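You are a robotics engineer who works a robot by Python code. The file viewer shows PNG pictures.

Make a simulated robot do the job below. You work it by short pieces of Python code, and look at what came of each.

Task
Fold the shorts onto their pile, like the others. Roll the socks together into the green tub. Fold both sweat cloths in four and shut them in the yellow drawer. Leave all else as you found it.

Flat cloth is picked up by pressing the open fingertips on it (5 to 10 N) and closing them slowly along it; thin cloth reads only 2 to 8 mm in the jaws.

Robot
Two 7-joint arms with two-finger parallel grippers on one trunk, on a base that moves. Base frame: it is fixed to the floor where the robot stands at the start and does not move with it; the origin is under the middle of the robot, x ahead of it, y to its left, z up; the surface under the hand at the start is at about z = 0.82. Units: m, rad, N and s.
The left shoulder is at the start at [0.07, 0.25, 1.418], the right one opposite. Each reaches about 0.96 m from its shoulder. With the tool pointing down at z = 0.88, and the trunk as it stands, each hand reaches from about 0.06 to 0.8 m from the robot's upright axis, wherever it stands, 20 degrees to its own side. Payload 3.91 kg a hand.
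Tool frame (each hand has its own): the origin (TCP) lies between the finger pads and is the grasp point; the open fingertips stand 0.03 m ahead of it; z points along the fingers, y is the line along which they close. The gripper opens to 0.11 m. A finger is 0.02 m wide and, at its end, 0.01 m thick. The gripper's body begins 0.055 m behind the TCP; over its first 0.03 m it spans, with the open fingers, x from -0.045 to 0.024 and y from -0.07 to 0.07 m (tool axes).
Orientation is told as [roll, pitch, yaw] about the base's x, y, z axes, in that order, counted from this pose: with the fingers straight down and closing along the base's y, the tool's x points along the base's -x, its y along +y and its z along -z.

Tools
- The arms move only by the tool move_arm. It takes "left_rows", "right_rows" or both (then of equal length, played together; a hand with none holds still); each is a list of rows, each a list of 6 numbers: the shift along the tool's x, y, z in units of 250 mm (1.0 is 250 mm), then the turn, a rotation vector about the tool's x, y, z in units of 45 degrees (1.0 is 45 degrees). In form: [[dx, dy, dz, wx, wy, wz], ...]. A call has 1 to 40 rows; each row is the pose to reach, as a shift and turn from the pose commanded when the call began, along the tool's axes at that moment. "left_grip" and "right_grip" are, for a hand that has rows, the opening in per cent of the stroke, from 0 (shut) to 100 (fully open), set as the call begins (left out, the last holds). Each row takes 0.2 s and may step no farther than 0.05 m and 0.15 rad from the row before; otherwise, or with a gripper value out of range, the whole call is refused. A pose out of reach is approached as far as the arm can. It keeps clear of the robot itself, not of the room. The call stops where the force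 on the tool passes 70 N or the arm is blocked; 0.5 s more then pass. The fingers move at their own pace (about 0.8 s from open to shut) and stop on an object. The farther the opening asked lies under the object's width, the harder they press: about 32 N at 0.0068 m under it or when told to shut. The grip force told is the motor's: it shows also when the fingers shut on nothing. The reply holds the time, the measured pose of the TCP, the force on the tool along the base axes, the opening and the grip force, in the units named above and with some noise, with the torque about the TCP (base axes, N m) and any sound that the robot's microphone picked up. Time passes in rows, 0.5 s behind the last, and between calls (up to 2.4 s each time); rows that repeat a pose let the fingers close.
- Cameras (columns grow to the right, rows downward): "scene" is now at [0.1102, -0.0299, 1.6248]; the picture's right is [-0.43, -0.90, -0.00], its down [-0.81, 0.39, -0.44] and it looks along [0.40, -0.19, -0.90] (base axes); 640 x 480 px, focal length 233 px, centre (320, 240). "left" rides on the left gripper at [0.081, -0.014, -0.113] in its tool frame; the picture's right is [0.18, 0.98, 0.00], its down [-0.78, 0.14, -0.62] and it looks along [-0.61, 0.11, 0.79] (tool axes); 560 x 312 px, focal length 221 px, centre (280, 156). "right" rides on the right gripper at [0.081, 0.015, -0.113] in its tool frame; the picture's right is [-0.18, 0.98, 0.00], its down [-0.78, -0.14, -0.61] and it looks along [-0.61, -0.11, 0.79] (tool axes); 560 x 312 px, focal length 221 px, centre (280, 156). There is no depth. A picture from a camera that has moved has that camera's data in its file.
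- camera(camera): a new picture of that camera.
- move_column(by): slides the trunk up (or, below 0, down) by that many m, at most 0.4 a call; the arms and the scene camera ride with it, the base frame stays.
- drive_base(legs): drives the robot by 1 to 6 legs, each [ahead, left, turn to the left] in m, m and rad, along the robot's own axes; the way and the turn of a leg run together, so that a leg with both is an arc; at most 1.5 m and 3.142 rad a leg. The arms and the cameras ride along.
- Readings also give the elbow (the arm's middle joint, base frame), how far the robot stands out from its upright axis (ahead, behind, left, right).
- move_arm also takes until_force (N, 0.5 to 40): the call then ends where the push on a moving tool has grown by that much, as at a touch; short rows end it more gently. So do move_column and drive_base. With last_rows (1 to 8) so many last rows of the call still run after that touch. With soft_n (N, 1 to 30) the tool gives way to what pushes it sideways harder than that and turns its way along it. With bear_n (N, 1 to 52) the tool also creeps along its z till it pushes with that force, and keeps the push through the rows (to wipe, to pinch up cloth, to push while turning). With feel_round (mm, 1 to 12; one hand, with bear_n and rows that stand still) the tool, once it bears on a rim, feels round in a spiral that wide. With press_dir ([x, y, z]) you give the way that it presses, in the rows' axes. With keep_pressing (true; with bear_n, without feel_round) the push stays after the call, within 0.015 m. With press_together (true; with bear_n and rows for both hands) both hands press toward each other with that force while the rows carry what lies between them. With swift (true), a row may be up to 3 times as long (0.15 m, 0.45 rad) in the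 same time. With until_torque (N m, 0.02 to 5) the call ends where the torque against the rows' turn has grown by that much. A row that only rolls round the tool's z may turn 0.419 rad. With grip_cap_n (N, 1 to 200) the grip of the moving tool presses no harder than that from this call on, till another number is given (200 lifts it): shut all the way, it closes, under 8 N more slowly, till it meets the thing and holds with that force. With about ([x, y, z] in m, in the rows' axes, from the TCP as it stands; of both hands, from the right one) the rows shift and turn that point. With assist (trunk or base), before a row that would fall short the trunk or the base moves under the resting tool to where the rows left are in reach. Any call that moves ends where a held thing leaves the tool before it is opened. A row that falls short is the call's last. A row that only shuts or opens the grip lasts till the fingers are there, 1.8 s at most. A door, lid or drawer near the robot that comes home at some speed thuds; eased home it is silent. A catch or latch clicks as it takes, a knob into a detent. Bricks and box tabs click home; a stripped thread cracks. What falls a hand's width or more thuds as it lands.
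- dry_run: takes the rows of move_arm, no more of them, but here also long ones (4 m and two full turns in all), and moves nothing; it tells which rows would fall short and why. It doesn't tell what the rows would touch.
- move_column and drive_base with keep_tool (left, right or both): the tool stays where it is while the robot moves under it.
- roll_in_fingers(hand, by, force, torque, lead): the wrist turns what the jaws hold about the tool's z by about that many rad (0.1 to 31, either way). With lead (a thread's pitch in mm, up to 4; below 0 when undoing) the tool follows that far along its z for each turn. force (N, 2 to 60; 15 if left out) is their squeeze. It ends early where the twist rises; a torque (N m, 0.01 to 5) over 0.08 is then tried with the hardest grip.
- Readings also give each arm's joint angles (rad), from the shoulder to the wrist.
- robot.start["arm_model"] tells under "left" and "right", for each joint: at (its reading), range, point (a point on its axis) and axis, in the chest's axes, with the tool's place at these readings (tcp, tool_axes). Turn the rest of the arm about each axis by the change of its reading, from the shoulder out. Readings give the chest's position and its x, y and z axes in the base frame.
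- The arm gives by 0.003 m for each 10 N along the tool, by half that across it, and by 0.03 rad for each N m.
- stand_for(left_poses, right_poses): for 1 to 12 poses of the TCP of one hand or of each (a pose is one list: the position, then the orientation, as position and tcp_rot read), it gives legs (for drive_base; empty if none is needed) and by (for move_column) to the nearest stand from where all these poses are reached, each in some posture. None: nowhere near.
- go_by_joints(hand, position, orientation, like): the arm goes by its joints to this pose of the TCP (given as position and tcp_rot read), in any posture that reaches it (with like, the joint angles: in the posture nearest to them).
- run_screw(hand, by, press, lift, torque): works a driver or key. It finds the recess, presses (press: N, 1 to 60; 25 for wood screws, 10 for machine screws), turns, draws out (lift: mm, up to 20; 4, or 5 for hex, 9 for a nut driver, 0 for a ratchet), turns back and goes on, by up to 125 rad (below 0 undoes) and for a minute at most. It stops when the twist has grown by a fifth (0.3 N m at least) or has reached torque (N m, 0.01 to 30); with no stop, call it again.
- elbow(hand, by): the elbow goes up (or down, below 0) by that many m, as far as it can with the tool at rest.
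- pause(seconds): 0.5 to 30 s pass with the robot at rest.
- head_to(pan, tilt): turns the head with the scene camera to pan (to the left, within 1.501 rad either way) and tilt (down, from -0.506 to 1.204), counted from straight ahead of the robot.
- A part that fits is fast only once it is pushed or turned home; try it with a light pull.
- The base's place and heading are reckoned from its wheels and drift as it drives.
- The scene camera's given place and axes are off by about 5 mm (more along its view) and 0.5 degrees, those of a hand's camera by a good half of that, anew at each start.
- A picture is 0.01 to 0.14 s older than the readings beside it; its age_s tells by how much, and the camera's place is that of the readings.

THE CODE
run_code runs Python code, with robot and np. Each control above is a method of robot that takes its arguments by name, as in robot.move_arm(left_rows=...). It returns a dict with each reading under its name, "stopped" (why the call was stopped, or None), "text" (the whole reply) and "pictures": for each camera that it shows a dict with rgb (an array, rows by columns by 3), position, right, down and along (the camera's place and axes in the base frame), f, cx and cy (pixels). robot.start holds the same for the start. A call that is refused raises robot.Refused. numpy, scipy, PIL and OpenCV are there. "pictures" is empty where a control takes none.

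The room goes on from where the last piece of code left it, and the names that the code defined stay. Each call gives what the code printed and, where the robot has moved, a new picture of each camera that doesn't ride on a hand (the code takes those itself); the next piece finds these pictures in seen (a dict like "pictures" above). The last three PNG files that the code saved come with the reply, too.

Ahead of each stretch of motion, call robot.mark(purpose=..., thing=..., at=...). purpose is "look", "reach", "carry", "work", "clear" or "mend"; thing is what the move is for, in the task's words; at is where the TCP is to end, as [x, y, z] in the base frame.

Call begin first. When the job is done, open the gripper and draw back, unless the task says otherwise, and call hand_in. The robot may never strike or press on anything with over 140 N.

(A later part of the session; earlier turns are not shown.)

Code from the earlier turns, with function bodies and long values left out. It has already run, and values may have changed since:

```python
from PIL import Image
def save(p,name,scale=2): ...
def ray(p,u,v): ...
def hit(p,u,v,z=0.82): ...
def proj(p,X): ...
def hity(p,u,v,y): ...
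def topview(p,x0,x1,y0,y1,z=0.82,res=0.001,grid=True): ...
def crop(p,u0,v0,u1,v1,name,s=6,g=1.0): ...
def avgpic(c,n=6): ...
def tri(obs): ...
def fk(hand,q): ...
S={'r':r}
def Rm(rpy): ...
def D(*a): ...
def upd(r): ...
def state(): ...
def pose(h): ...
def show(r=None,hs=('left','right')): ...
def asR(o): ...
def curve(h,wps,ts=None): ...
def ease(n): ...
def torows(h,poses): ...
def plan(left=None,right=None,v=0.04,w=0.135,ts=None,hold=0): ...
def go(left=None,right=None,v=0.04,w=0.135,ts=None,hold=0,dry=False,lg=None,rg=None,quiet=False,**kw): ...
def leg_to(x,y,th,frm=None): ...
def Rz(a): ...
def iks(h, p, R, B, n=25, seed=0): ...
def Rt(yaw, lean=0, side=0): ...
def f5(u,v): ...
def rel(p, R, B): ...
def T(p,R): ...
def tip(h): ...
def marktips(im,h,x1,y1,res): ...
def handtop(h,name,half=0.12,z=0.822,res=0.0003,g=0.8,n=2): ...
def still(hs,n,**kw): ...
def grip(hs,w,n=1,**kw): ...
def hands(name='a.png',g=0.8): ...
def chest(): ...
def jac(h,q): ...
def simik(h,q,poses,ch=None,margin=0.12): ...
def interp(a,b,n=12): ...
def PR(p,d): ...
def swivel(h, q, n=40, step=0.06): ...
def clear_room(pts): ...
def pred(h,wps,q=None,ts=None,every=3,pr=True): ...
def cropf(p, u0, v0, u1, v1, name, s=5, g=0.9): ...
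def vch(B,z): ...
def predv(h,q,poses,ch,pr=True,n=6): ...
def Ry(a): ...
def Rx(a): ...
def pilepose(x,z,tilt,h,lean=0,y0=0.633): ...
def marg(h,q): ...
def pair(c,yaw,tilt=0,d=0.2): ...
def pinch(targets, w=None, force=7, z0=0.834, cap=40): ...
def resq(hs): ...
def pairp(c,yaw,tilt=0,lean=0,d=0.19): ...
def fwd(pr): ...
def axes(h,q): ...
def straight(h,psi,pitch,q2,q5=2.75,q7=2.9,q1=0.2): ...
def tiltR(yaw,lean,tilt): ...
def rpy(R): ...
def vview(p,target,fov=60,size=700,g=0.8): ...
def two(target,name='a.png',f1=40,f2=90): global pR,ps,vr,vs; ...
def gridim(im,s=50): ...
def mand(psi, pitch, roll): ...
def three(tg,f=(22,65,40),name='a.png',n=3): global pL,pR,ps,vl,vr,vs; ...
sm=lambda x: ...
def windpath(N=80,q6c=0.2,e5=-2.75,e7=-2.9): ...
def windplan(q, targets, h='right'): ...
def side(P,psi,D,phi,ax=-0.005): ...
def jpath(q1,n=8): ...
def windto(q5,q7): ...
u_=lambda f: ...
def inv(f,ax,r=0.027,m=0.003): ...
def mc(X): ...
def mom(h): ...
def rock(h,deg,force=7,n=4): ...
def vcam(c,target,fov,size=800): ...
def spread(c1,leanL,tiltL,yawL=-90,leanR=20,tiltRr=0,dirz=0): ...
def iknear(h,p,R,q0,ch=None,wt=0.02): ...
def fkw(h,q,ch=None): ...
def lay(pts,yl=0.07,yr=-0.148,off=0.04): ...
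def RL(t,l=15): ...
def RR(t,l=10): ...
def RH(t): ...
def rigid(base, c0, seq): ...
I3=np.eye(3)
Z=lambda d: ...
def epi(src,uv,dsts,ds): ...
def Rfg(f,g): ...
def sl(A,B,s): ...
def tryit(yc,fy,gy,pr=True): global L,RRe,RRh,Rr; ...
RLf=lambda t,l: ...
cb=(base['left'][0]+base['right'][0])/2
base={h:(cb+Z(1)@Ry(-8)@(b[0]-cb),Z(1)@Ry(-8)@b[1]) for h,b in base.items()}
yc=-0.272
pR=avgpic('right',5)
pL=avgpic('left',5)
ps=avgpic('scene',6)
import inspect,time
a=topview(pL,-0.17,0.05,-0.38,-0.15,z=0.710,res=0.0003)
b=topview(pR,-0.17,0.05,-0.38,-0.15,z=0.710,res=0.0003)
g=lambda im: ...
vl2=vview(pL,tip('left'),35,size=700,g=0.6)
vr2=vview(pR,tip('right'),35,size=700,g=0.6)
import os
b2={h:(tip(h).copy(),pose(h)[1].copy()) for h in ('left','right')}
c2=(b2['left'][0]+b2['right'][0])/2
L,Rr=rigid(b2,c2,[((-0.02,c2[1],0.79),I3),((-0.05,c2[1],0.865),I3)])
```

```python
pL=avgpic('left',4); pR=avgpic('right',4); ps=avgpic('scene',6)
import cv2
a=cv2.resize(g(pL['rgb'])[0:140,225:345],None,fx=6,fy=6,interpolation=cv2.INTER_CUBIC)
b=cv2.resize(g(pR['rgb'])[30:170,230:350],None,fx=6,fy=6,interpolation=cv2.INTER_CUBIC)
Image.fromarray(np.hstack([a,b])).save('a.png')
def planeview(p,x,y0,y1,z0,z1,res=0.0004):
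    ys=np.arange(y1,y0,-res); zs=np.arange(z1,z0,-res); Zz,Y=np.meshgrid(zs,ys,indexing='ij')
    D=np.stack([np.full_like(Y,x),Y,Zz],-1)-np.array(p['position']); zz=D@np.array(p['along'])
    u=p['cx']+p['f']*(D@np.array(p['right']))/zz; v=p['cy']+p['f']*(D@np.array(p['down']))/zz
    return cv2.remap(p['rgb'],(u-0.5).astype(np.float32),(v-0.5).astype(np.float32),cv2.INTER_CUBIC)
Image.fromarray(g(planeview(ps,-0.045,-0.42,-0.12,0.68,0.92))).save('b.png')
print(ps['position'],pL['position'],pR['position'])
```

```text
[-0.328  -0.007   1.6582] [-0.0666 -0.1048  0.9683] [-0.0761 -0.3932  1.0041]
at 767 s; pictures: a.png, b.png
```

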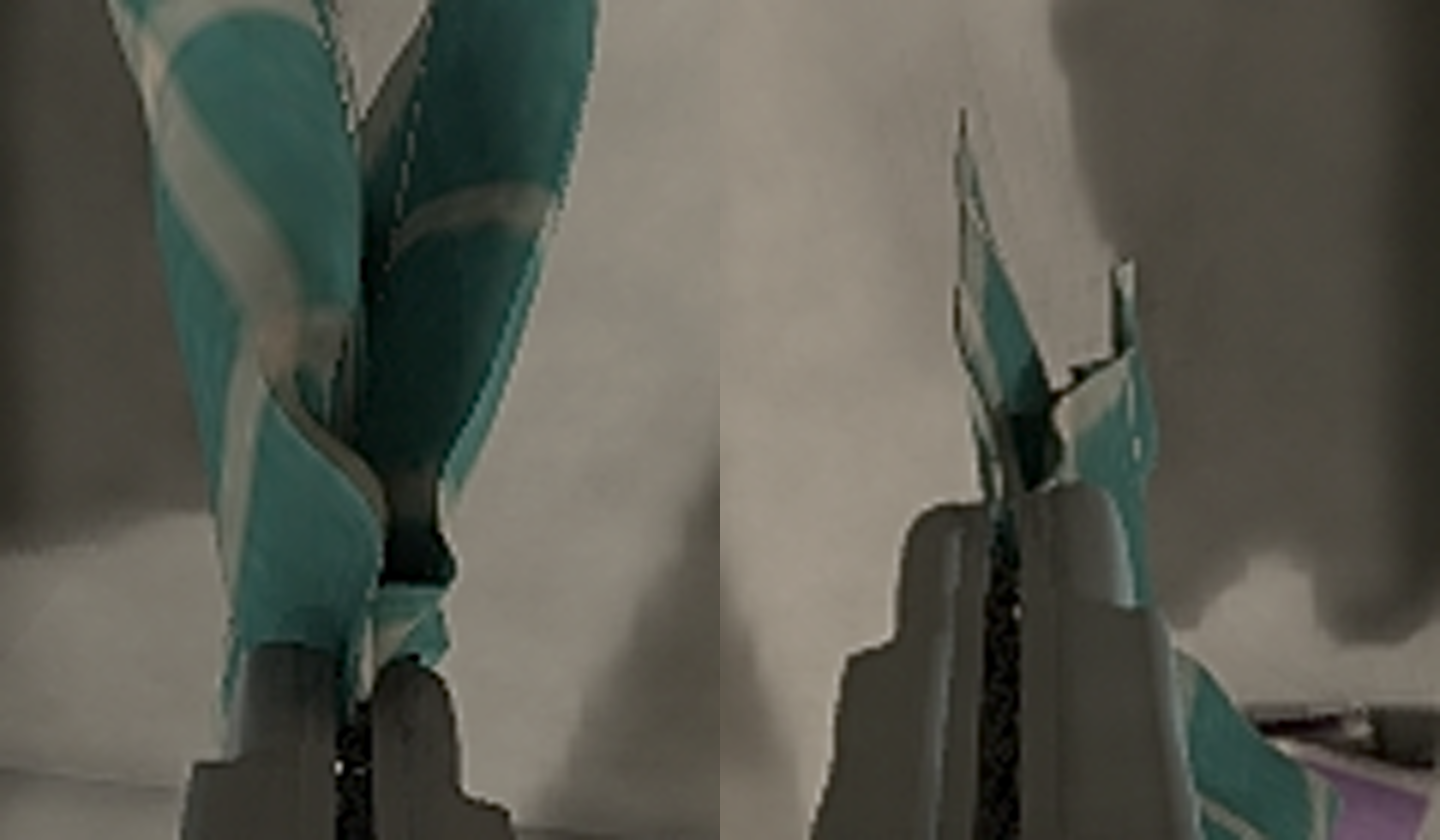

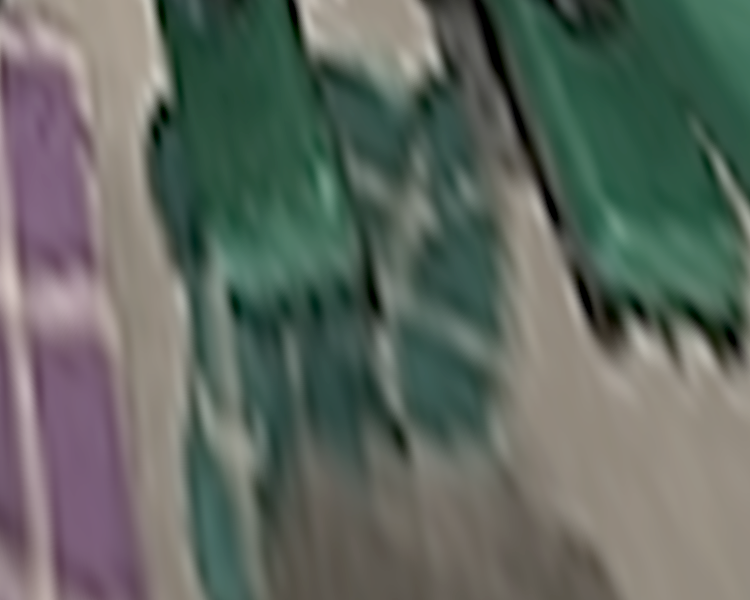

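```python
b3={h:(tip(h).copy(),pose(h)[1].copy()) for h in ('left','right')}
c3=b3['left'][0].copy(); print(c3)
L,Rr=rigid(b3,c3,[((-0.05,-0.236,0.905),Rx(36))])
print(L[0][0],Rr[0][0])
for h,wp in (('left',L),('right',Rr)):
    o=pred(h,wp,pr=False); q,pts,e1,e2=o[-1]; print(h,q.round(2),pts[3].round(3),pts[5].round(3),e1,e2)
go(left=L,right=Rr,v=0.02,w=0.1,dry=True)
```

```text
[-0.0506 -0.2354  0.8691]
[-0.0511 -0.2429  0.9342] [-0.0521 -0.3141  0.877 ]
left [ 0.61 -0.18 -1.15  1.17  0.42 -1.82 -0.16] [-0.11   0.08   1.129] [-0.058 -0.287  1.119] 1.4946834900704541e-16 1.8833462880585175e-16
right [ 0.22  0.45 -0.47  1.42  1.13 -1.42 -1.61] [-0.428 -0.418  1.093] [-0.062 -0.425  1.031] 2.435541875787129e-16 5.648569783477549e-16
8 rows: every row is in reach
at 767 s; pictures: scene
```

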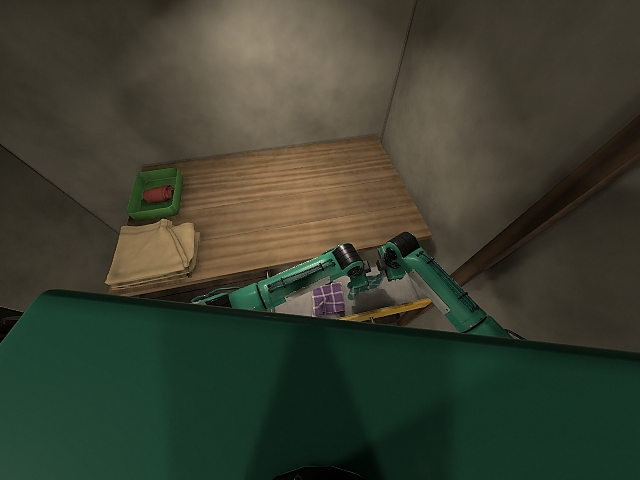

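```python
robot.mark(purpose='mend',thing='teal sweat cloth',at=[float(x) for x in Rr[-1][0]])
r=go(left=L,right=Rr,v=0.02,w=0.1,hold=2)
def zooms():
    global pL,pR,ps
    pL=avgpic('left',3); pR=avgpic('right',3); ps=avgpic('scene',5)
    a=cv2.resize(g(pL['rgb'])[0:150,215:355],None,fx=5,fy=5,interpolation=cv2.INTER_CUBIC)
    b=cv2.resize(g(pR['rgb'])[0:150,215:355],None,fx=5,fy=5,interpolation=cv2.INTER_CUBIC)
    Image.fromarray(np.hstack([a,b])).save('a.png')
    Image.fromarray(np.hstack([g(pL['rgb']),g(pR['rgb'])])).resize((1680,468)).save('c.png')
    Image.fromarray(gridim(vview(ps,(tip('left')+tip('right'))/2-[0,0,0.04],22,size=700)['rgb'])).save('b.png')
zooms()
```

```text
t 769.2 stopped None base [-0.4477, 0.0286, -0.341] chest z 1.4434 out [0.57, 0.29, 0.317, 0.498]
  left [-0.0508, -0.2442, 0.9316] [  1.5  13.3 -92.5] F [1.0, -1.1, -0.1] w 0.0023 gf 31.8 elb [-0.1116, 0.0829, 1.1284] q [0.607, -0.176, -1.154, 1.175, 0.415, -1.815, -0.166]
  right [-0.0508, -0.3143, 0.8782] [ -1.7 -35.9  87.9] F [0.0, 0.2, -0.2] w 0.0019 gf 31.9 elb [-0.4285, -0.4189, 1.095] q [0.225, 0.447, -0.468, 1.433, 1.131, -1.421, -1.599]
  ["left joints allow a turn about the tool's z of: [2.967, -0.349]", "right joints allow a turn about the tool's z of: [4.712, -1.396]", 'stops so far: 5']
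at 770 s; pictures: scene, a.png, c.png, b.png
```

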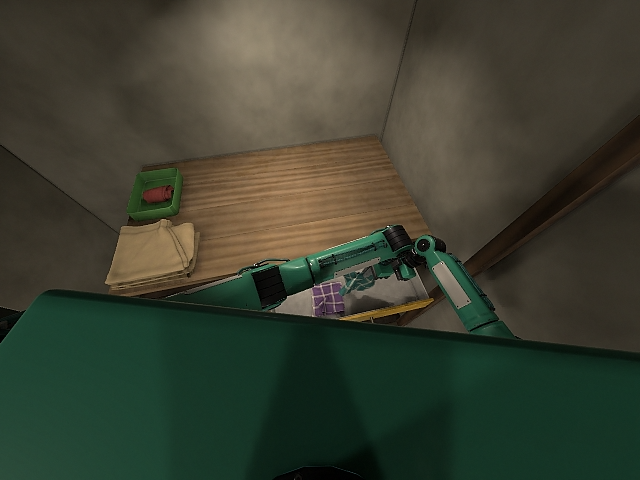

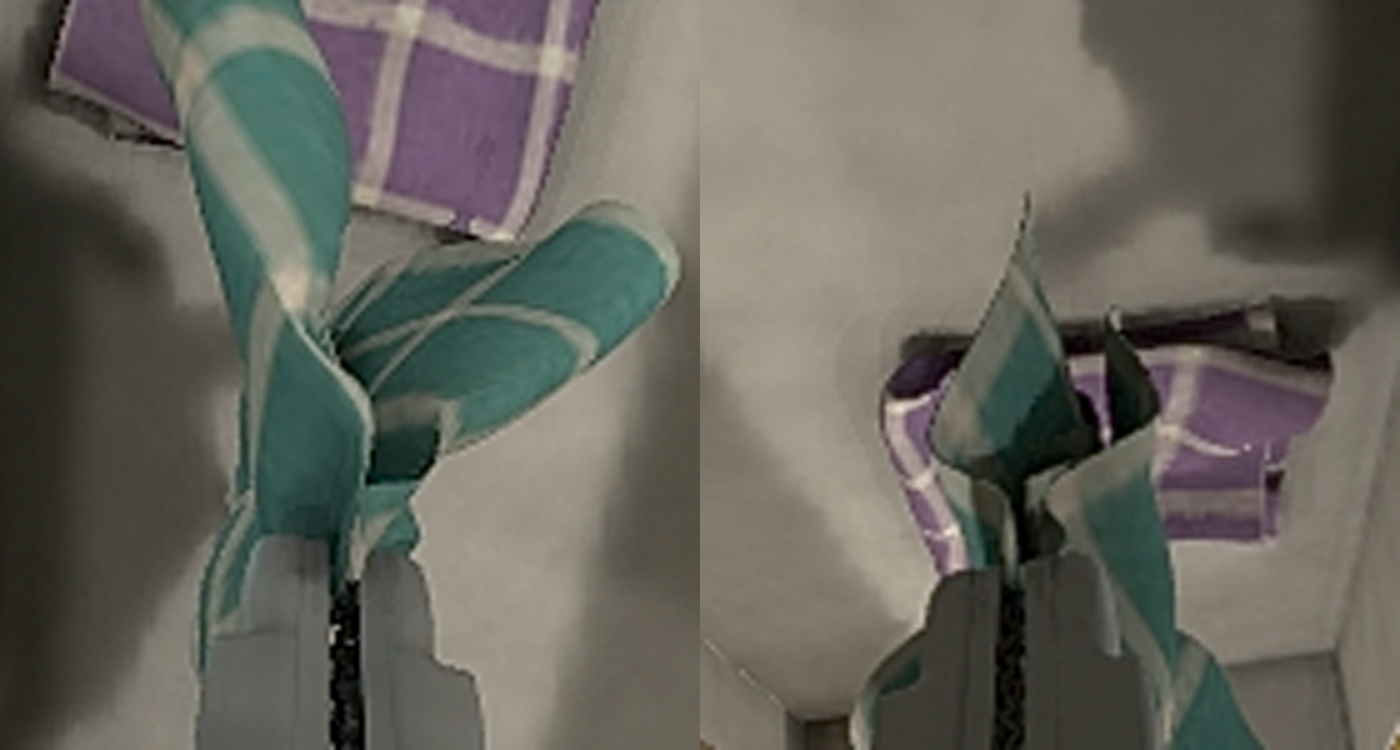

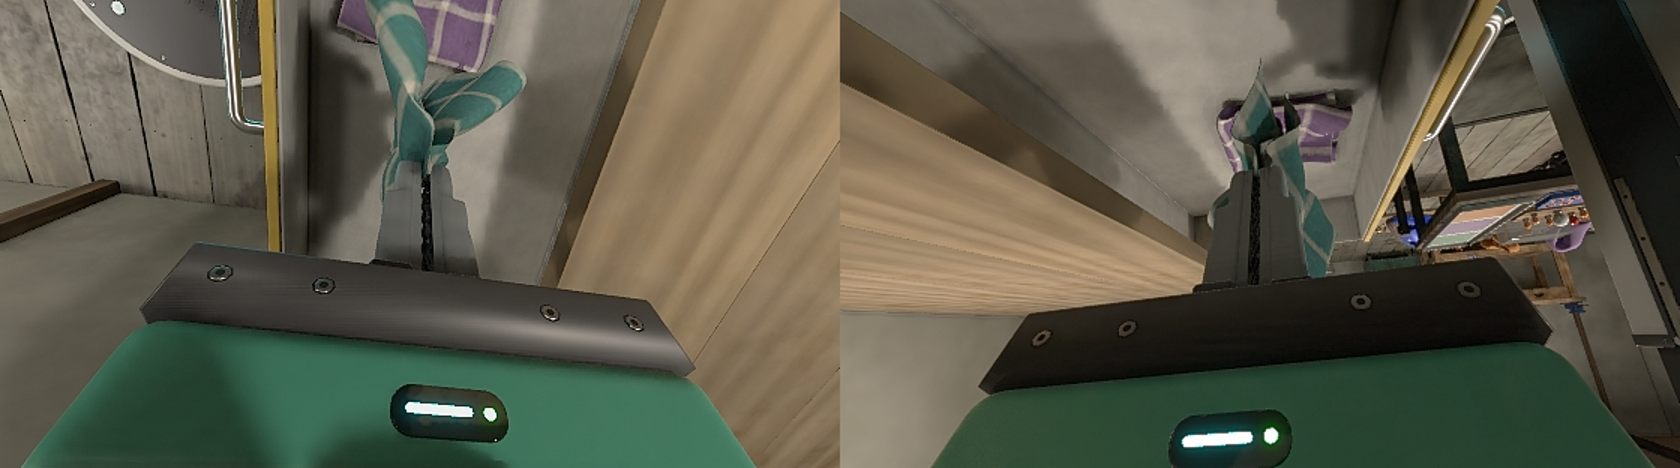

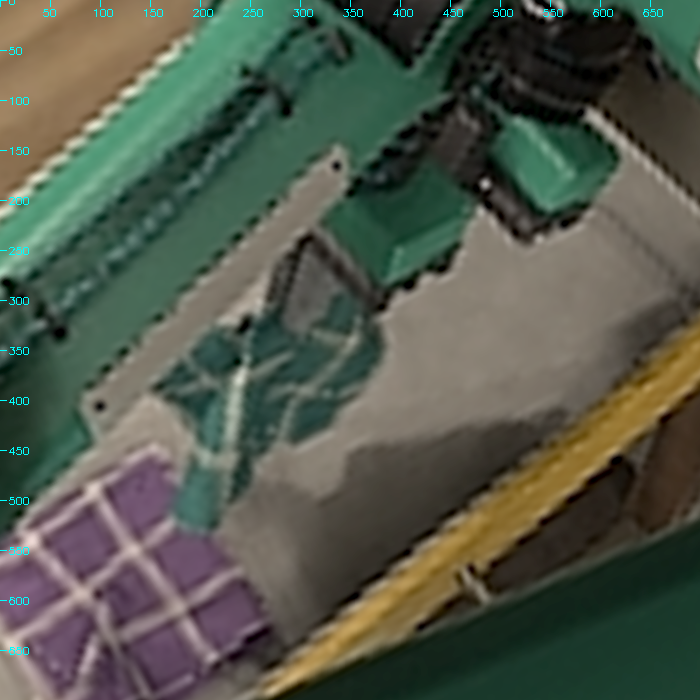

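```python
print(tip('left'),tip('right'))
tr=tip('right'); tl=tip('left')
for nm,(u,v) in dict(A=(280.6,39),B=(298,62.4),Aedge=(262,88),Bedge=(306,83),gap=(294,80),dk=(290,80)).items():
    o,d=ray(pR,u,v); d=d/np.linalg.norm(d)
    print(nm,[ (np.round(o+d*t,3).tolist(),round(float(np.linalg.norm(o+d*t-tr)),3)) for t in (0.18,0.21,0.24,0.27)])
v1=vview(pR,tr+[0,0.03,-0.07],40,size=800,g=0.5); v2=vview(pL,tl+[0,0.03,-0.07],50,size=800,g=0.5)
Image.fromarray(np.hstack([gridim(v1['rgb']),gridim(v2['rgb'])])).save('a.png')
```

```text
[-0.0497 -0.2373  0.9024] [-0.0493 -0.2967  0.8539]
A [([-0.059, -0.317, 0.796], 0.062), ([-0.057, -0.296, 0.775], 0.079), ([-0.054, -0.274, 0.754], 0.102), ([-0.051, -0.253, 0.733], 0.128)]
B [([-0.069, -0.305, 0.809], 0.05), ([-0.068, -0.282, 0.79], 0.068), ([-0.067, -0.258, 0.772], 0.093), ([-0.066, -0.235, 0.753], 0.12)]
Aedge [([-0.039, -0.3, 0.821], 0.034), ([-0.033, -0.276, 0.805], 0.056), ([-0.027, -0.252, 0.788], 0.083), ([-0.021, -0.227, 0.772], 0.111)]
Bedge [([-0.073, -0.296, 0.821], 0.04), ([-0.072, -0.271, 0.805], 0.06), ([-0.072, -0.246, 0.788], 0.086), ([-0.072, -0.221, 0.772], 0.114)]
gap [([-0.064, -0.298, 0.818], 0.038), ([-0.062, -0.274, 0.801], 0.059), ([-0.06, -0.249, 0.784], 0.085), ([-0.059, -0.224, 0.767], 0.113)]
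dk [([-0.061, -0.299, 0.818], 0.038), ([-0.059, -0.274, 0.801], 0.058), ([-0.056, -0.25, 0.784], 0.085), ([-0.054, -0.225, 0.767], 0.113)]
at 770 s; pictures: a.png
```

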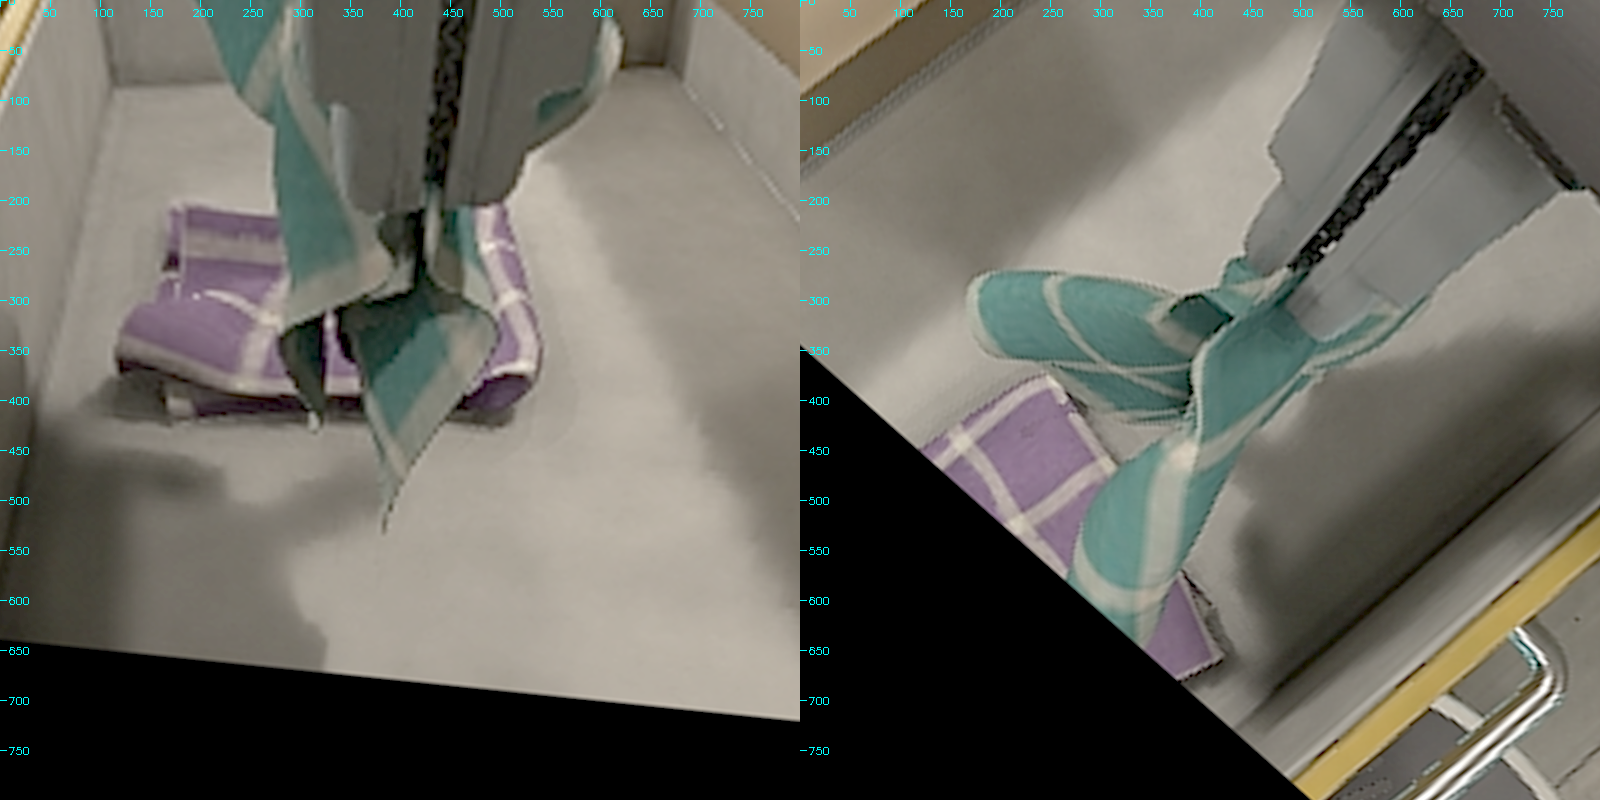

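```python
def avgf(cam,n):
    acc=None
    for i in range(n):
        r=robot.camera(camera=cam); p=r['pictures'][cam]
        acc=p['rgb'].astype(np.float32) if acc is None else acc+p['rgb']
    return acc/n,p
im,p=avgf('right',10)
c=cv2.resize(im[30:125,250:325],None,fx=10,fy=10,interpolation=cv2.INTER_LANCZOS4)
c1=np.clip(255*(np.clip(c,0,255)/140.)**0.6,0,255).astype(np.uint8)
im2,p2=avgf('left',10)
c=cv2.resize(im2[25:120,265:360],None,fx=10,fy=10,interpolation=cv2.INTER_LANCZOS4)
c2_=np.clip(255*(np.clip(c,0,255)/160.)**0.7,0,255).astype(np.uint8)
Image.fromarray(np.hstack([c1,c2_])).save('a.png')
```

```text
at 770 s; pictures: a.png
```

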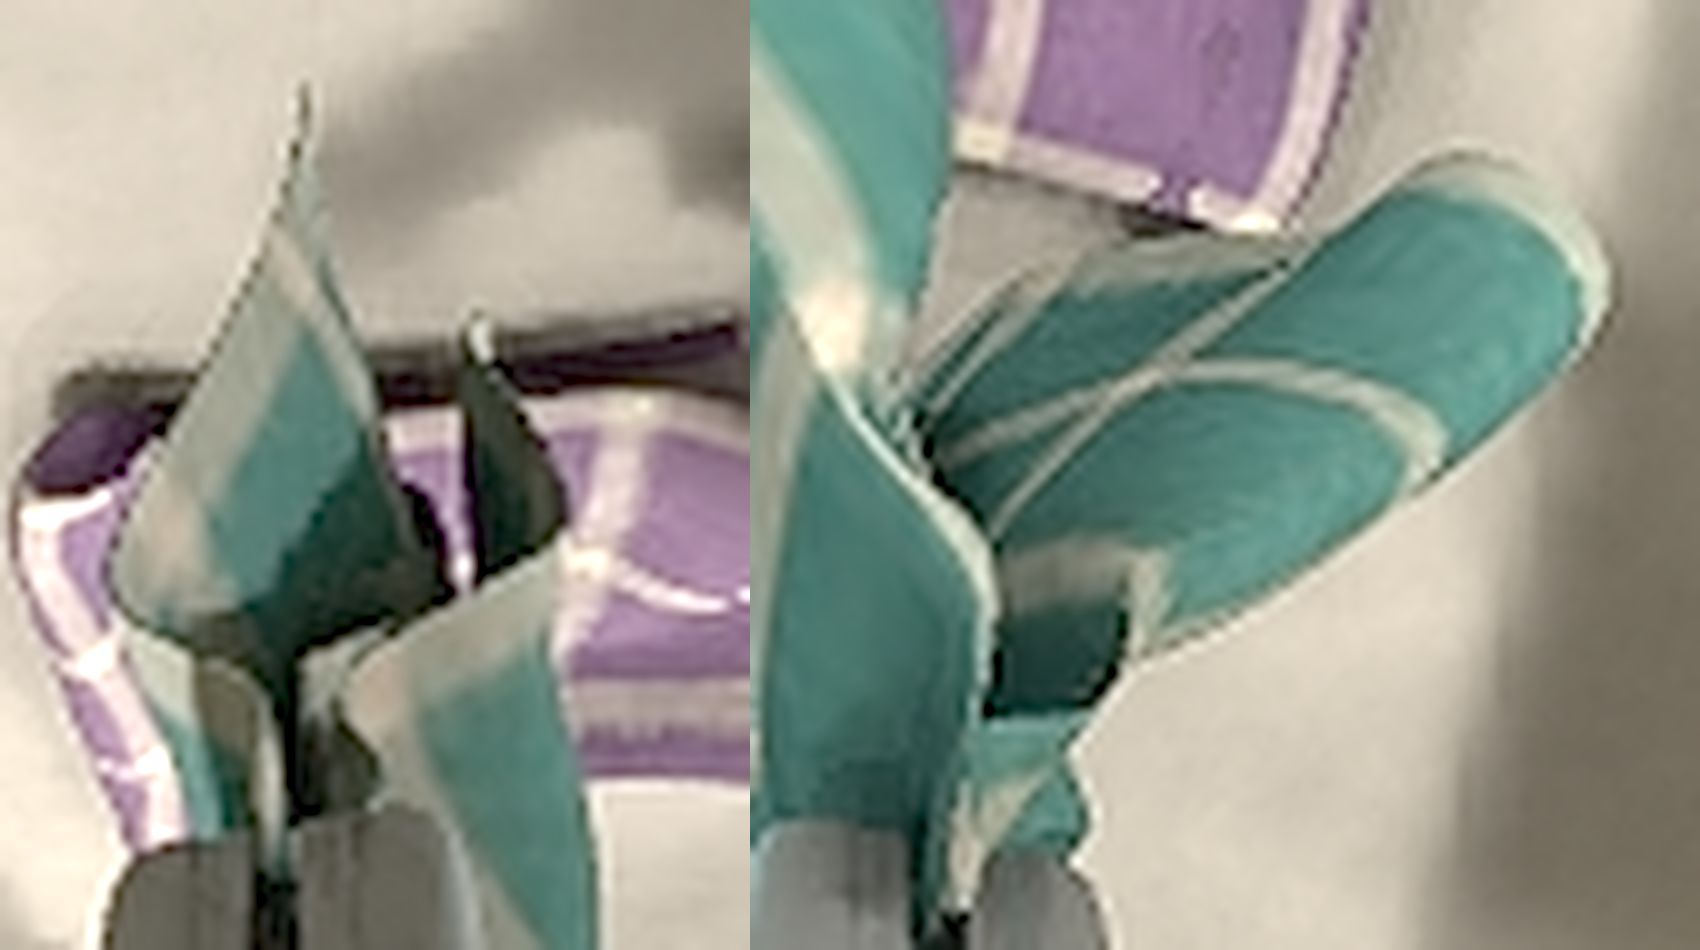

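```python
pL=p2; pR=p
for nm,(u,v) in dict(c1=(290.5,55),c2=(298,51),c3=(319,51),fold=(345,43),e=(281,66)).items():
    o,d=ray(pL,u,v); d=d/np.linalg.norm(d)
    print(nm)
    for t in (0.22,0.25,0.28,0.30):
        X=o+d*t; print('   ',X.round(3),round(float(np.linalg.norm(X-tl)),3),'R px',proj(pR,X).round(0),'S px',proj(ps,X).round(0))
print(tri([(pL,290.5,55),(pR,280.3,38)]))
print(tri([(pL,290.5,55),(pR,298,62)]))
```

```text
c1
    [-0.043 -0.19   0.841] 0.078 R px [291. 150.] S px [350. 286.]
    [-0.04  -0.19   0.811] 0.103 R px [287. 128.] S px [349. 288.]
    [-0.037 -0.19   0.781] 0.131 R px [282. 108.] S px [348. 290.]
    [-0.035 -0.19   0.761] 0.15 R px [279.  95.] S px [347. 291.]
c2
    [-0.037 -0.186  0.841] 0.08 R px [287. 153.] S px [348. 284.]
    [-0.033 -0.186  0.812] 0.106 R px [282. 131.] S px [347. 286.]
    [-0.029 -0.185  0.782] 0.133 R px [277. 111.] S px [346. 288.]
    [-0.026 -0.184  0.762] 0.152 R px [274.  99.] S px [345. 289.]
c3
    [-0.019 -0.184  0.845] 0.084 R px [274. 158.] S px [346. 280.]
    [-0.012 -0.183  0.816] 0.109 R px [267. 137.] S px [345. 281.]
    [-0.006 -0.182  0.786] 0.136 R px [261. 118.] S px [343. 282.]
    [-0.001 -0.181  0.767] 0.154 R px [257. 106.] S px [343. 283.]
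fold
    [ 0.001 -0.175  0.851] 0.095 R px [261. 166.] S px [343. 275.]
    [ 0.01  -0.173  0.822] 0.119 R px [253. 147.] S px [341. 276.]
    [ 0.019 -0.171  0.794] 0.145 R px [247. 129.] S px [339. 277.]
    [ 0.026 -0.169  0.775] 0.163 R px [242. 118.] S px [338. 277.]
e
    [-0.051 -0.201  0.84 ] 0.072 R px [296. 147.] S px [353. 287.]
    [-0.048 -0.202  0.81 ] 0.099 R px [292. 123.] S px [352. 289.]
    [-0.046 -0.203  0.78 ] 0.127 R px [287. 101.] S px [351. 291.]
    [-0.045 -0.204  0.76 ] 0.146 R px [285.  87.] S px [351. 292.]
(array([-0.0342, -0.1894,  0.6708]), [array([-5.8, -0.9]), array([-6.3,  2. ])])
(array([-0.0474, -0.1907,  0.7197]), [array([-12.3,  -1. ]), array([-12.2,   4.1])])
at 770 s; pictures: none, as the robot has not moved
```

```python
def gpts(tcp,R,h):
    P=[(x,y,z) for x in (-0.045,0.024) for y in (-0.07,0,0.07) for z in (-0.055,-0.085,-0.12)]
    s=0.015 if h=='right' else -0.014
    P+=[(0.081+dx,s+dy,-0.113+dz) for dx in(-0.022,0.022) for dy in (-0.025,0.025) for dz in (-0.02,0.015)]
    return np.array(tcp)+np.array(P)@R.T
def boxd(P,lo,hi):
    d=np.maximum(np.maximum(np.array(lo)-P,P-np.array(hi)),0); return np.linalg.norm(d,axis=1).min()
OB=dict(table=((0.097,-0.61,0.70),(0.83,0.69,0.82)),front=((-0.172,-0.5,0.68),(-0.155,0.12,0.787)),rwall=((-0.17,-0.495,0.68),(0.1,-0.48,0.787)))
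def laypath(delta=30,end=(-0.005,-0.256,0.726),run=0.142,z0=0.872,n=9):
    f=np.array([np.cos(np.radians(delta)),np.sin(np.radians(delta)),0]); seq=[]
    sb,cb_=np.sin(np.radians(36)),np.cos(np.radians(36))
    for u in np.linspace(0,1,n):
        w=np.clip((u-0.3)/0.7,0,1); ph=np.pi/2*w
        b=np.degrees(np.arcsin(sb*np.cos(ph))); a=delta-np.degrees(np.arctan2(sb*np.sin(ph),cb_))
        c=np.array(end)-f*run*(1-u); c[2]=z0+(end[2]-z0)*u
        seq.append((c,Z(a)@Rx(b)))
    return seq
seq=laypath()
L,Rr=rigid(b3,c3,seq)
for (c,M),l,r_ in zip(seq,L,Rr):
    tr_=r_[0]+0.03*r_[1][:,2]
    print(c.round(3),tr_.round(3),{k:(round(boxd(gpts(*l,'left'),*o),3),round(boxd(gpts(*r_,'right'),*o),3)) for k,o in OB.items()})
for h,wp in (('left',L),('right',Rr)):
    o=pred(h,wp,pr=False)
    for q,pts,e1,e2 in o[::max(1,len(o)//6)]+[o[-1]]: print(h,q.round(2),pts[3].round(3),pts[5].round(3),round(float(e1),4))
go(left=L,right=Rr,v=0.02,w=0.1,dry=True)
```

```text
[-0.128 -0.327  0.872] [-0.098 -0.38   0.82 ] {'table': (np.float64(0.185), np.float64(0.117)), 'front': (np.float64(0.155), np.float64(0.089)), 'rwall': (np.float64(0.168), np.float64(0.079))}
[-0.113 -0.318  0.854] [-0.083 -0.371  0.801] {'table': (np.float64(0.161), np.float64(0.095)), 'front': (np.float64(0.137), np.float64(0.078)), 'rwall': (np.float64(0.155), np.float64(0.059))}
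[-0.097 -0.309  0.836] [-0.067 -0.362  0.783] {'table': (np.float64(0.138), np.float64(0.075)), 'front': (np.float64(0.121), np.float64(0.074)), 'rwall': (np.float64(0.144), np.float64(0.04))}
[-0.082 -0.3    0.817] [-0.058 -0.357  0.766] {'table': (np.float64(0.118), np.float64(0.068)), 'front': (np.float64(0.105), np.float64(0.062)), 'rwall': (np.float64(0.139), np.float64(0.025))}
[-0.066 -0.292  0.799] [-0.053 -0.354  0.751] {'table': (np.float64(0.104), np.float64(0.072)), 'front': (np.float64(0.091), np.float64(0.047)), 'rwall': (np.float64(0.147), np.float64(0.021))}
[-0.051 -0.283  0.781] [-0.047 -0.351  0.74 ] {'table': (np.float64(0.091), np.float64(0.075)), 'front': (np.float64(0.08), np.float64(0.041)), 'rwall': (np.float64(0.162), np.float64(0.022))}
[-0.036 -0.274  0.762] [-0.038 -0.347  0.731] {'table': (np.float64(0.07), np.float64(0.069)), 'front': (np.float64(0.073), np.float64(0.043)), 'rwall': (np.float64(0.177), np.float64(0.032))}
[-0.02  -0.265  0.744] [-0.028 -0.342  0.725] {'table': (np.float64(0.047), np.float64(0.056)), 'front': (np.float64(0.074), np.float64(0.052)), 'rwall': (np.float64(0.191), np.float64(0.05))}
[-0.005 -0.256  0.726] [-0.014 -0.335  0.719] {'table': (np.float64(0.029), np.float64(0.04)), 'front': (np.float64(0.081), np.float64(0.066)), 'rwall': (np.float64(0.21), np.float64(0.074))}
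left [ 0.6  -0.24 -1.15  1.1   0.4  -1.81 -0.11] [-0.123  0.061  1.132] [-0.074 -0.306  1.116] 0.0
left [ 0.69 -0.4  -1.3   0.82  0.59 -1.67  0.25] [-0.135  0.     1.169] [-0.107 -0.363  1.098] 0.0126
left [ 0.75 -0.4  -1.43  0.64  0.79 -1.5   0.4 ] [-0.121 -0.005  1.182] [-0.073 -0.349  1.052] 0.0312
left [ 0.76 -0.4  -1.54  0.55  0.84 -1.35  0.15] [-0.121 -0.006  1.183] [-0.063 -0.333  1.02 ] 0.0098
left [ 0.75 -0.28 -1.58  0.71  0.8  -1.2  -0.03] [-0.098  0.035  1.165] [-0.058 -0.295  1.   ] 0.0
left [ 0.71 -0.11 -1.57  0.83  0.81 -0.91 -0.2 ] [-0.076  0.097  1.143] [-0.03  -0.225  0.965] 0.0
left [ 0.66 -0.02 -1.52  0.82  0.9  -0.66 -0.4 ] [-0.076  0.133  1.128] [-0.004 -0.171  0.929] 0.0
left [ 0.66 -0.02 -1.52  0.82  0.9  -0.66 -0.4 ] [-0.076  0.133  1.128] [-0.004 -0.171  0.929] 0.0
right [ 0.23  0.49 -0.46  1.41  1.17 -1.46 -1.69] [-0.43  -0.431  1.1  ] [-0.067 -0.449  1.031] 0.0
right [ 0.31  0.54 -0.52  1.27  1.23 -1.57 -2.01] [-0.417 -0.456  1.117] [-0.062 -0.497  1.018] 0.0
right [ 0.41  0.47 -0.62  1.06  1.18 -1.59 -2.24] [-0.372 -0.443  1.118] [-0.03  -0.489  0.981] 0.0
right [ 0.42  0.38 -0.59  0.9   1.15 -1.44 -2.18] [-0.351 -0.416  1.108] [-0.025 -0.476  0.942] 0.0
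right [ 0.34  0.39 -0.57  1.01  1.06 -1.27 -1.92] [-0.38  -0.41   1.097] [-0.049 -0.455  0.937] 0.0
right [ 0.3   0.37 -0.62  1.11  0.81 -1.15 -1.6 ] [-0.39  -0.399  1.089] [-0.05  -0.406  0.941] 0.0
right [ 0.33  0.31 -0.71  1.12  0.52 -1.16 -1.33] [-0.371 -0.38   1.085] [-0.032 -0.347  0.94 ] 0.0
right [ 0.34  0.29 -0.73  1.1   0.46 -1.16 -1.29] [-0.364 -0.374  1.084] [-0.026 -0.334  0.939] 0.0
45 rows: left hand would fall short: row 6, 7, 8, 9, 10, 11, 12, 13, 14, 15, 16, 17, 18, 19, 20, 21, 22, 23, 24, 25, 26 (row 6: the arm would meet the robot's body; short by 0.008 m and 0.035 rad; another posture of the arm reaches the last pose; with assist the robot looks for a place from which the rows are in reach)
at 770 s; pictures: scene
```

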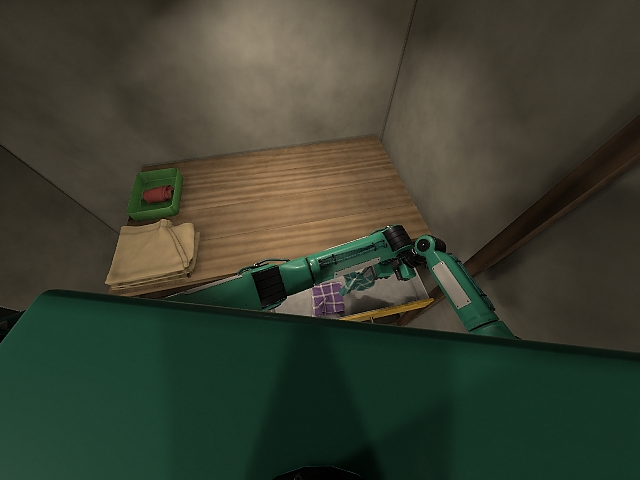

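```python
def trystand(B,z,L,Rr):
    print('stand',B,z)
    B0=np.array(S['r']['robot x, y, heading']); z0=1.4434
    for h,wp in (('left',L),('right',Rr)):
        q=np.array(S['r'][h+'_joint angles']); P=pose(h)
        for s in np.linspace(0,1,8)[1:]:
            o=simik(h,q,[P],vch(B0+(np.array(B)-B0)*s,z0+(z-z0)*s)); q=o[-1][0]
        o=predv(h,q,[P]+wp,vch(B,z),pr=False,n=4)
        Q=np.array([a[0] for a in o])
        print('  ',h,'qmin',Q.min(0).round(2),'qmax',Q.max(0).round(2),'gap %.3f err %.4f'%(min(clear_room(a[1]) for a in o),max(a[2] for a in o)),'elb',o[4][1][3].round(2))
for B in [(-0.448,0.029,-0.55),(-0.448,0.029,-0.65),(-0.42,0.0,-0.55),(-0.42,0.02,-0.6)]:
    trystand(B,1.4434,L,Rr)
print([ (j['range']) for j in robot.start['arm_model']['left']['joints']] if 'joints' in robot.start['arm_model']['left'] else robot.start['arm_model']['left'])
```

```text
stand (-0.448, 0.029, -0.55) 1.4434
   left qmin [ 0.4  -0.29 -1.04  0.85  0.34 -1.85 -0.47] qmax [ 0.56  0.14 -0.93  1.26  0.57 -0.82  0.39] gap 0.205 err 0.0000 elb [-0.15 -0.01  1.12]
   right qmin [ 0.45  0.1  -0.91  0.53  0.48 -1.64 -2.41] qmax [ 0.66  0.29 -0.64  1.16  1.13 -1.11 -1.37] gap 0.083 err 0.0000 elb [-0.38 -0.42  1.13]
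stand (-0.448, 0.029, -0.65) 1.4434
   left qmin [ 0.35 -0.19 -0.99  0.98  0.34 -1.88 -0.39] qmax [ 0.52  0.23 -0.87  1.36  0.55 -0.82  0.43] gap 0.205 err 0.0000 elb [-0.14 -0.    1.11]
   right qmin [ 0.52 -0.09 -1.01  0.14  0.52 -1.64 -2.55] qmax [ 0.82  0.18 -0.71  1.05  1.09 -1.07 -1.41] gap 0.083 err 0.0017 elb [-0.37 -0.4   1.14]
stand (-0.42, 0.0, -0.55) 1.4434
   left qmin [ 0.35 -0.22 -1.09  1.04  0.34 -1.89 -0.36] qmax [ 0.49  0.22 -0.97  1.4   0.53 -0.82  0.45] gap 0.205 err 0.0000 elb [-0.13 -0.    1.1 ]
   right qmin [ 0.36  0.13 -0.89  0.8   0.41 -1.64 -2.29] qmax [ 0.55  0.34 -0.65  1.3   1.12 -1.16 -1.31] gap 0.083 err 0.0000 elb [-0.39 -0.45  1.11]
stand (-0.42, 0.02, -0.6) 1.4434
   left qmin [ 0.34 -0.23 -1.06  1.    0.34 -1.88 -0.34] qmax [ 0.5   0.21 -0.93  1.37  0.52 -0.82  0.46] gap 0.205 err 0.0000 elb [-0.13 -0.    1.11]
   right qmin [ 0.42  0.1  -0.92  0.66  0.44 -1.65 -2.37] qmax [ 0.61  0.29 -0.67  1.22  1.12 -1.14 -1.36] gap 0.083 err 0.0000 elb [-0.38 -0.42  1.12]
{'at': [0.08727, -0.0918, -0.61017, 1.61809, -0.02548, -1.74149, 0.61139], 'range': [[-1.15192, 2.96706], [-0.40143, 2.56563], [-2.56563, 2.56563], [0.03491, 2.51327], [-2.86234, 2.86234], [-2.00713, 2.00713], [-3.00197, 3.00197]], 'point': [[0.0676, 0.1765, 0.0002], [0.0676, 0.2521, 0.0001], [0.0783, 0.2409, -0.1189], [0.1193, 0.2034, -0.3941], [0.2173, 0.134, -0.3933], [0.4202, -0.0082, -0.3498], [0.4204, -0.0083, -0.4048]], 'axis': [[0.0, -1.0, 0.0015], [0.996, 0.0001, 0.0889], [-0.0885, 0.0932, 0.9917], [-0.5774, -0.8161, 0.0251], [-0.8065, 0.5653, -0.1728], [-0.574, -0.8189, 0.0001], [-0.0024, 0.0018, 1.0]], 'slides': [False, False, False, False, False, False, False], 'tcp': [0.4207, -0.0085, -0.5398], 'tool_axes': [[-1.0, 0.0, -0.0024], [0.0, 1.0, -0.0018], [0.0024, -0.0018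, -1.0]]}
at 770 s; pictures: none, as the robot has not moved
```

```python
robot.mark(purpose='mend',thing='teal sweat cloth',at=[float(x) for x in pose('left')[0]])
r=upd(robot.drive_base(legs=[leg_to(-0.42,0.01,-0.57)],keep_tool='both')); show(r,('left','right'))
print(tip('left'),tip('right'))
go(left=L,right=Rr,v=0.02,w=0.1,dry=True)
zooms()
```

```text
t 772.1 stopped None base [-0.4195, 0.012, -0.573] chest z 1.4445 out [0.596, 0.29, 0.334, 0.432]
  left [-0.0504, -0.2444, 0.9318] [  1.4  13.5 -92.6] F [0.1, 0.8, -0.9] w 0.0023 gf 31.9 elb [-0.059, 0.0851, 1.0956] q [0.489, 0.065, -1.044, 1.485, 0.424, -1.915, -0.019]
  right [-0.051, -0.3146, 0.8784] [ -1.9 -35.6  87.8] F [-0.3, 0.3, 1.0] w 0.0019 gf 32.5 elb [-0.4304, -0.3964, 1.0839] q [0.332, 0.278, -0.63, 1.36, 1.038, -1.477, -1.63]
  ['stops so far: 5']
[-0.0494 -0.2374  0.9026] [-0.0494 -0.2972  0.854 ]
45 rows: every row is in reach
at 773 s; pictures: scene, a.png, c.png, b.png
```

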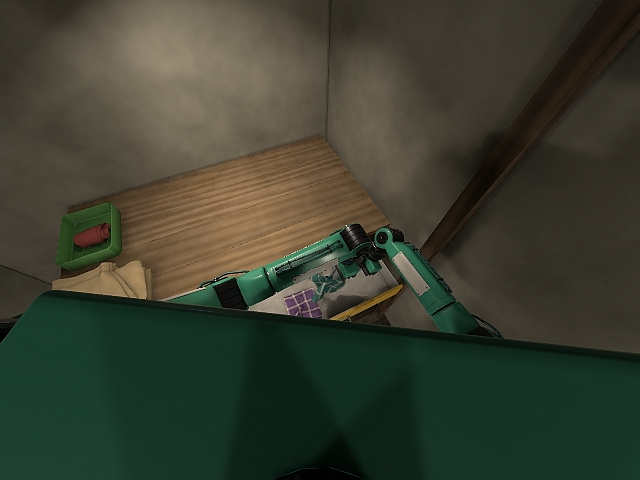

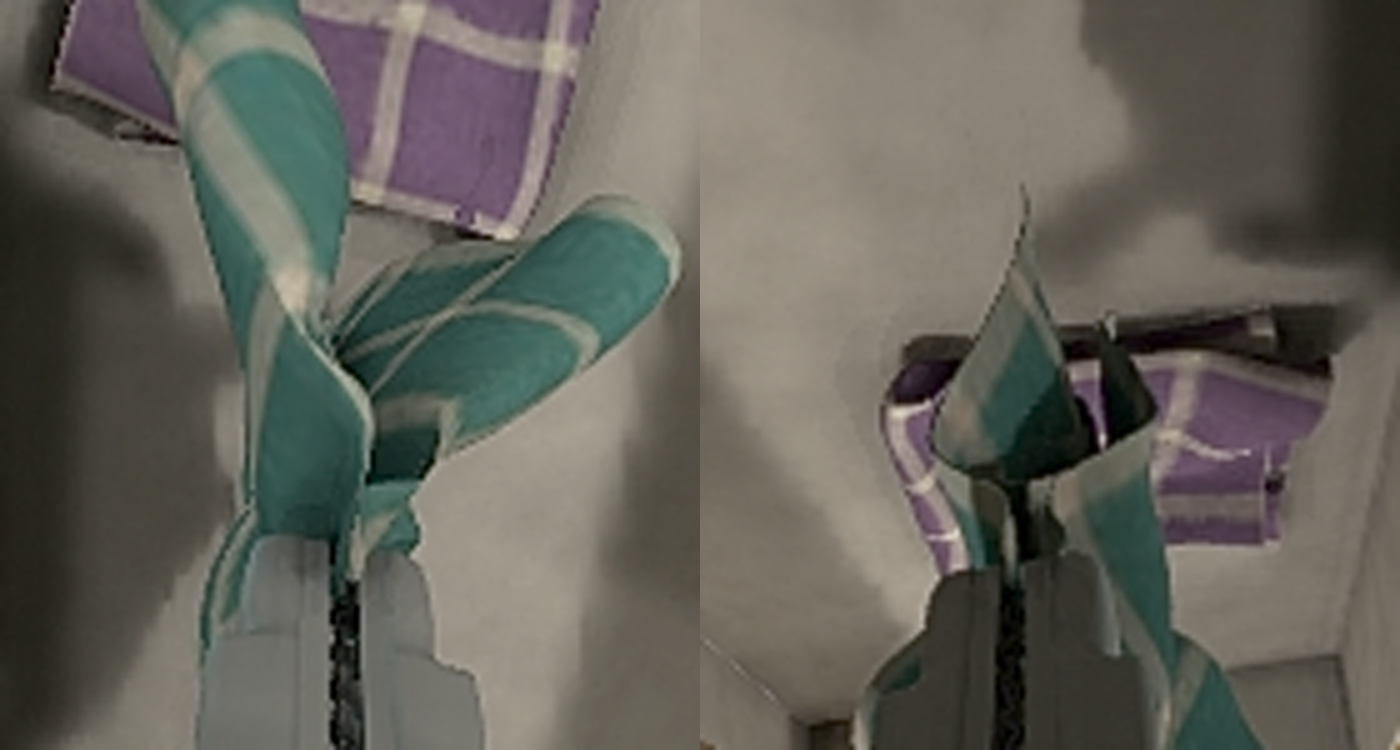

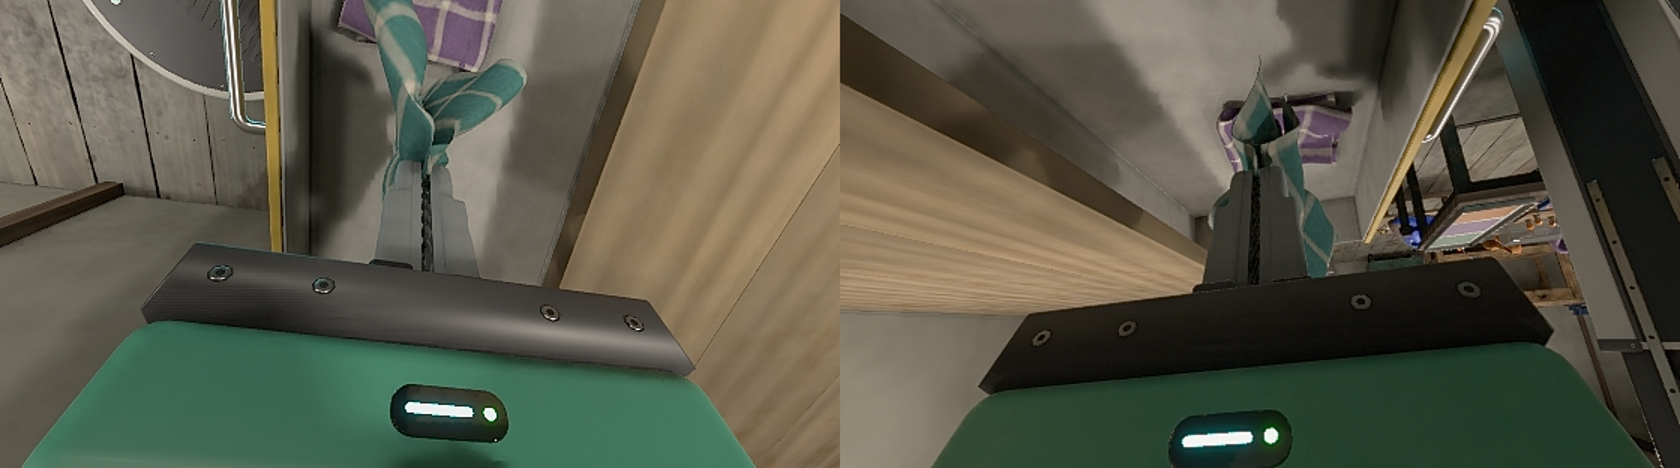

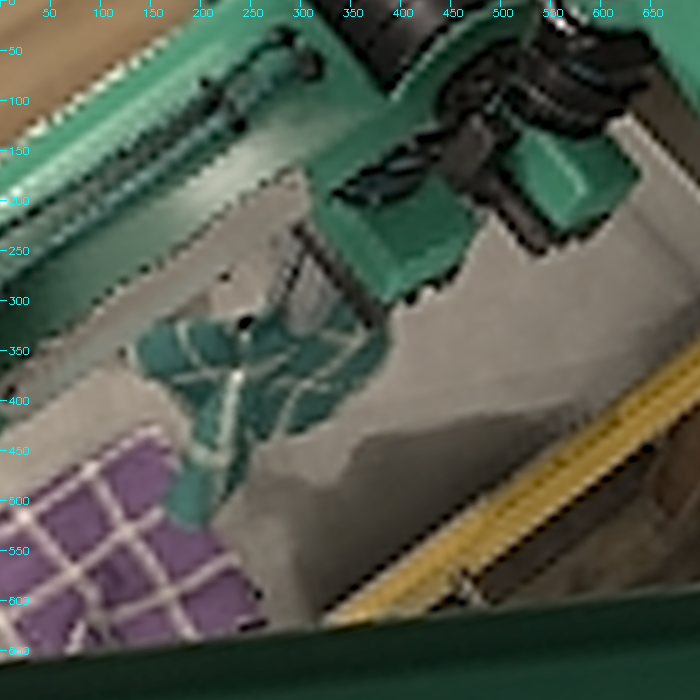

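```python
robot.mark(purpose='mend',thing='teal sweat cloth',at=[float(x) for x in L[-1][0]])
r=go(left=L[:1],right=Rr[:1],v=0.02,w=0.1,quiet=True)
print(r['stopped'],tip('left').round(3),tip('right').round(3))
if not r['stopped']:
    r=go(left=L[1:5],right=Rr[1:5],v=0.012,w=0.08,until_force=10)
three(np.array([-0.08,-0.30,0.73]),(22,80,70))
Image.fromarray(np.hstack([g(pL['rgb']),g(pR['rgb'])])).resize((1680,468)).save('c.png')
```

```text
None [-0.129 -0.327  0.872] [-0.1   -0.38   0.819]
t 781.5 stopped None base [-0.4195, 0.0121, -0.572] chest z 1.4438 out [0.637, 0.29, 0.309, 0.401]
  left [-0.0651, -0.2968, 0.8287] [  1.9   9.3 -79.2] F [-0.2, -1.1, -2.0] w 0.0023 gf 31.3 elb [-0.0148, 0.0174, 1.1491] q [0.737, -0.01, -1.524, 1.077, 0.813, -1.41, 0.38]
  right [-0.0509, -0.3708, 0.7762] [ -1.9 -31.7 101. ] F [0.5, 1.1, 0.4] w 0.0019 gf 32.1 elb [-0.3647, -0.3998, 1.1024] q [0.487, 0.201, -0.724, 0.85, 1.038, -1.374, -2.087]
  ["left joints allow a turn about the tool's z of: [2.967, -2.793]", "right joints allow a turn about the tool's z of: [5.411, -0.873]", 'stops so far: 5']
at 782 s; pictures: scene, a.png, c.png
```

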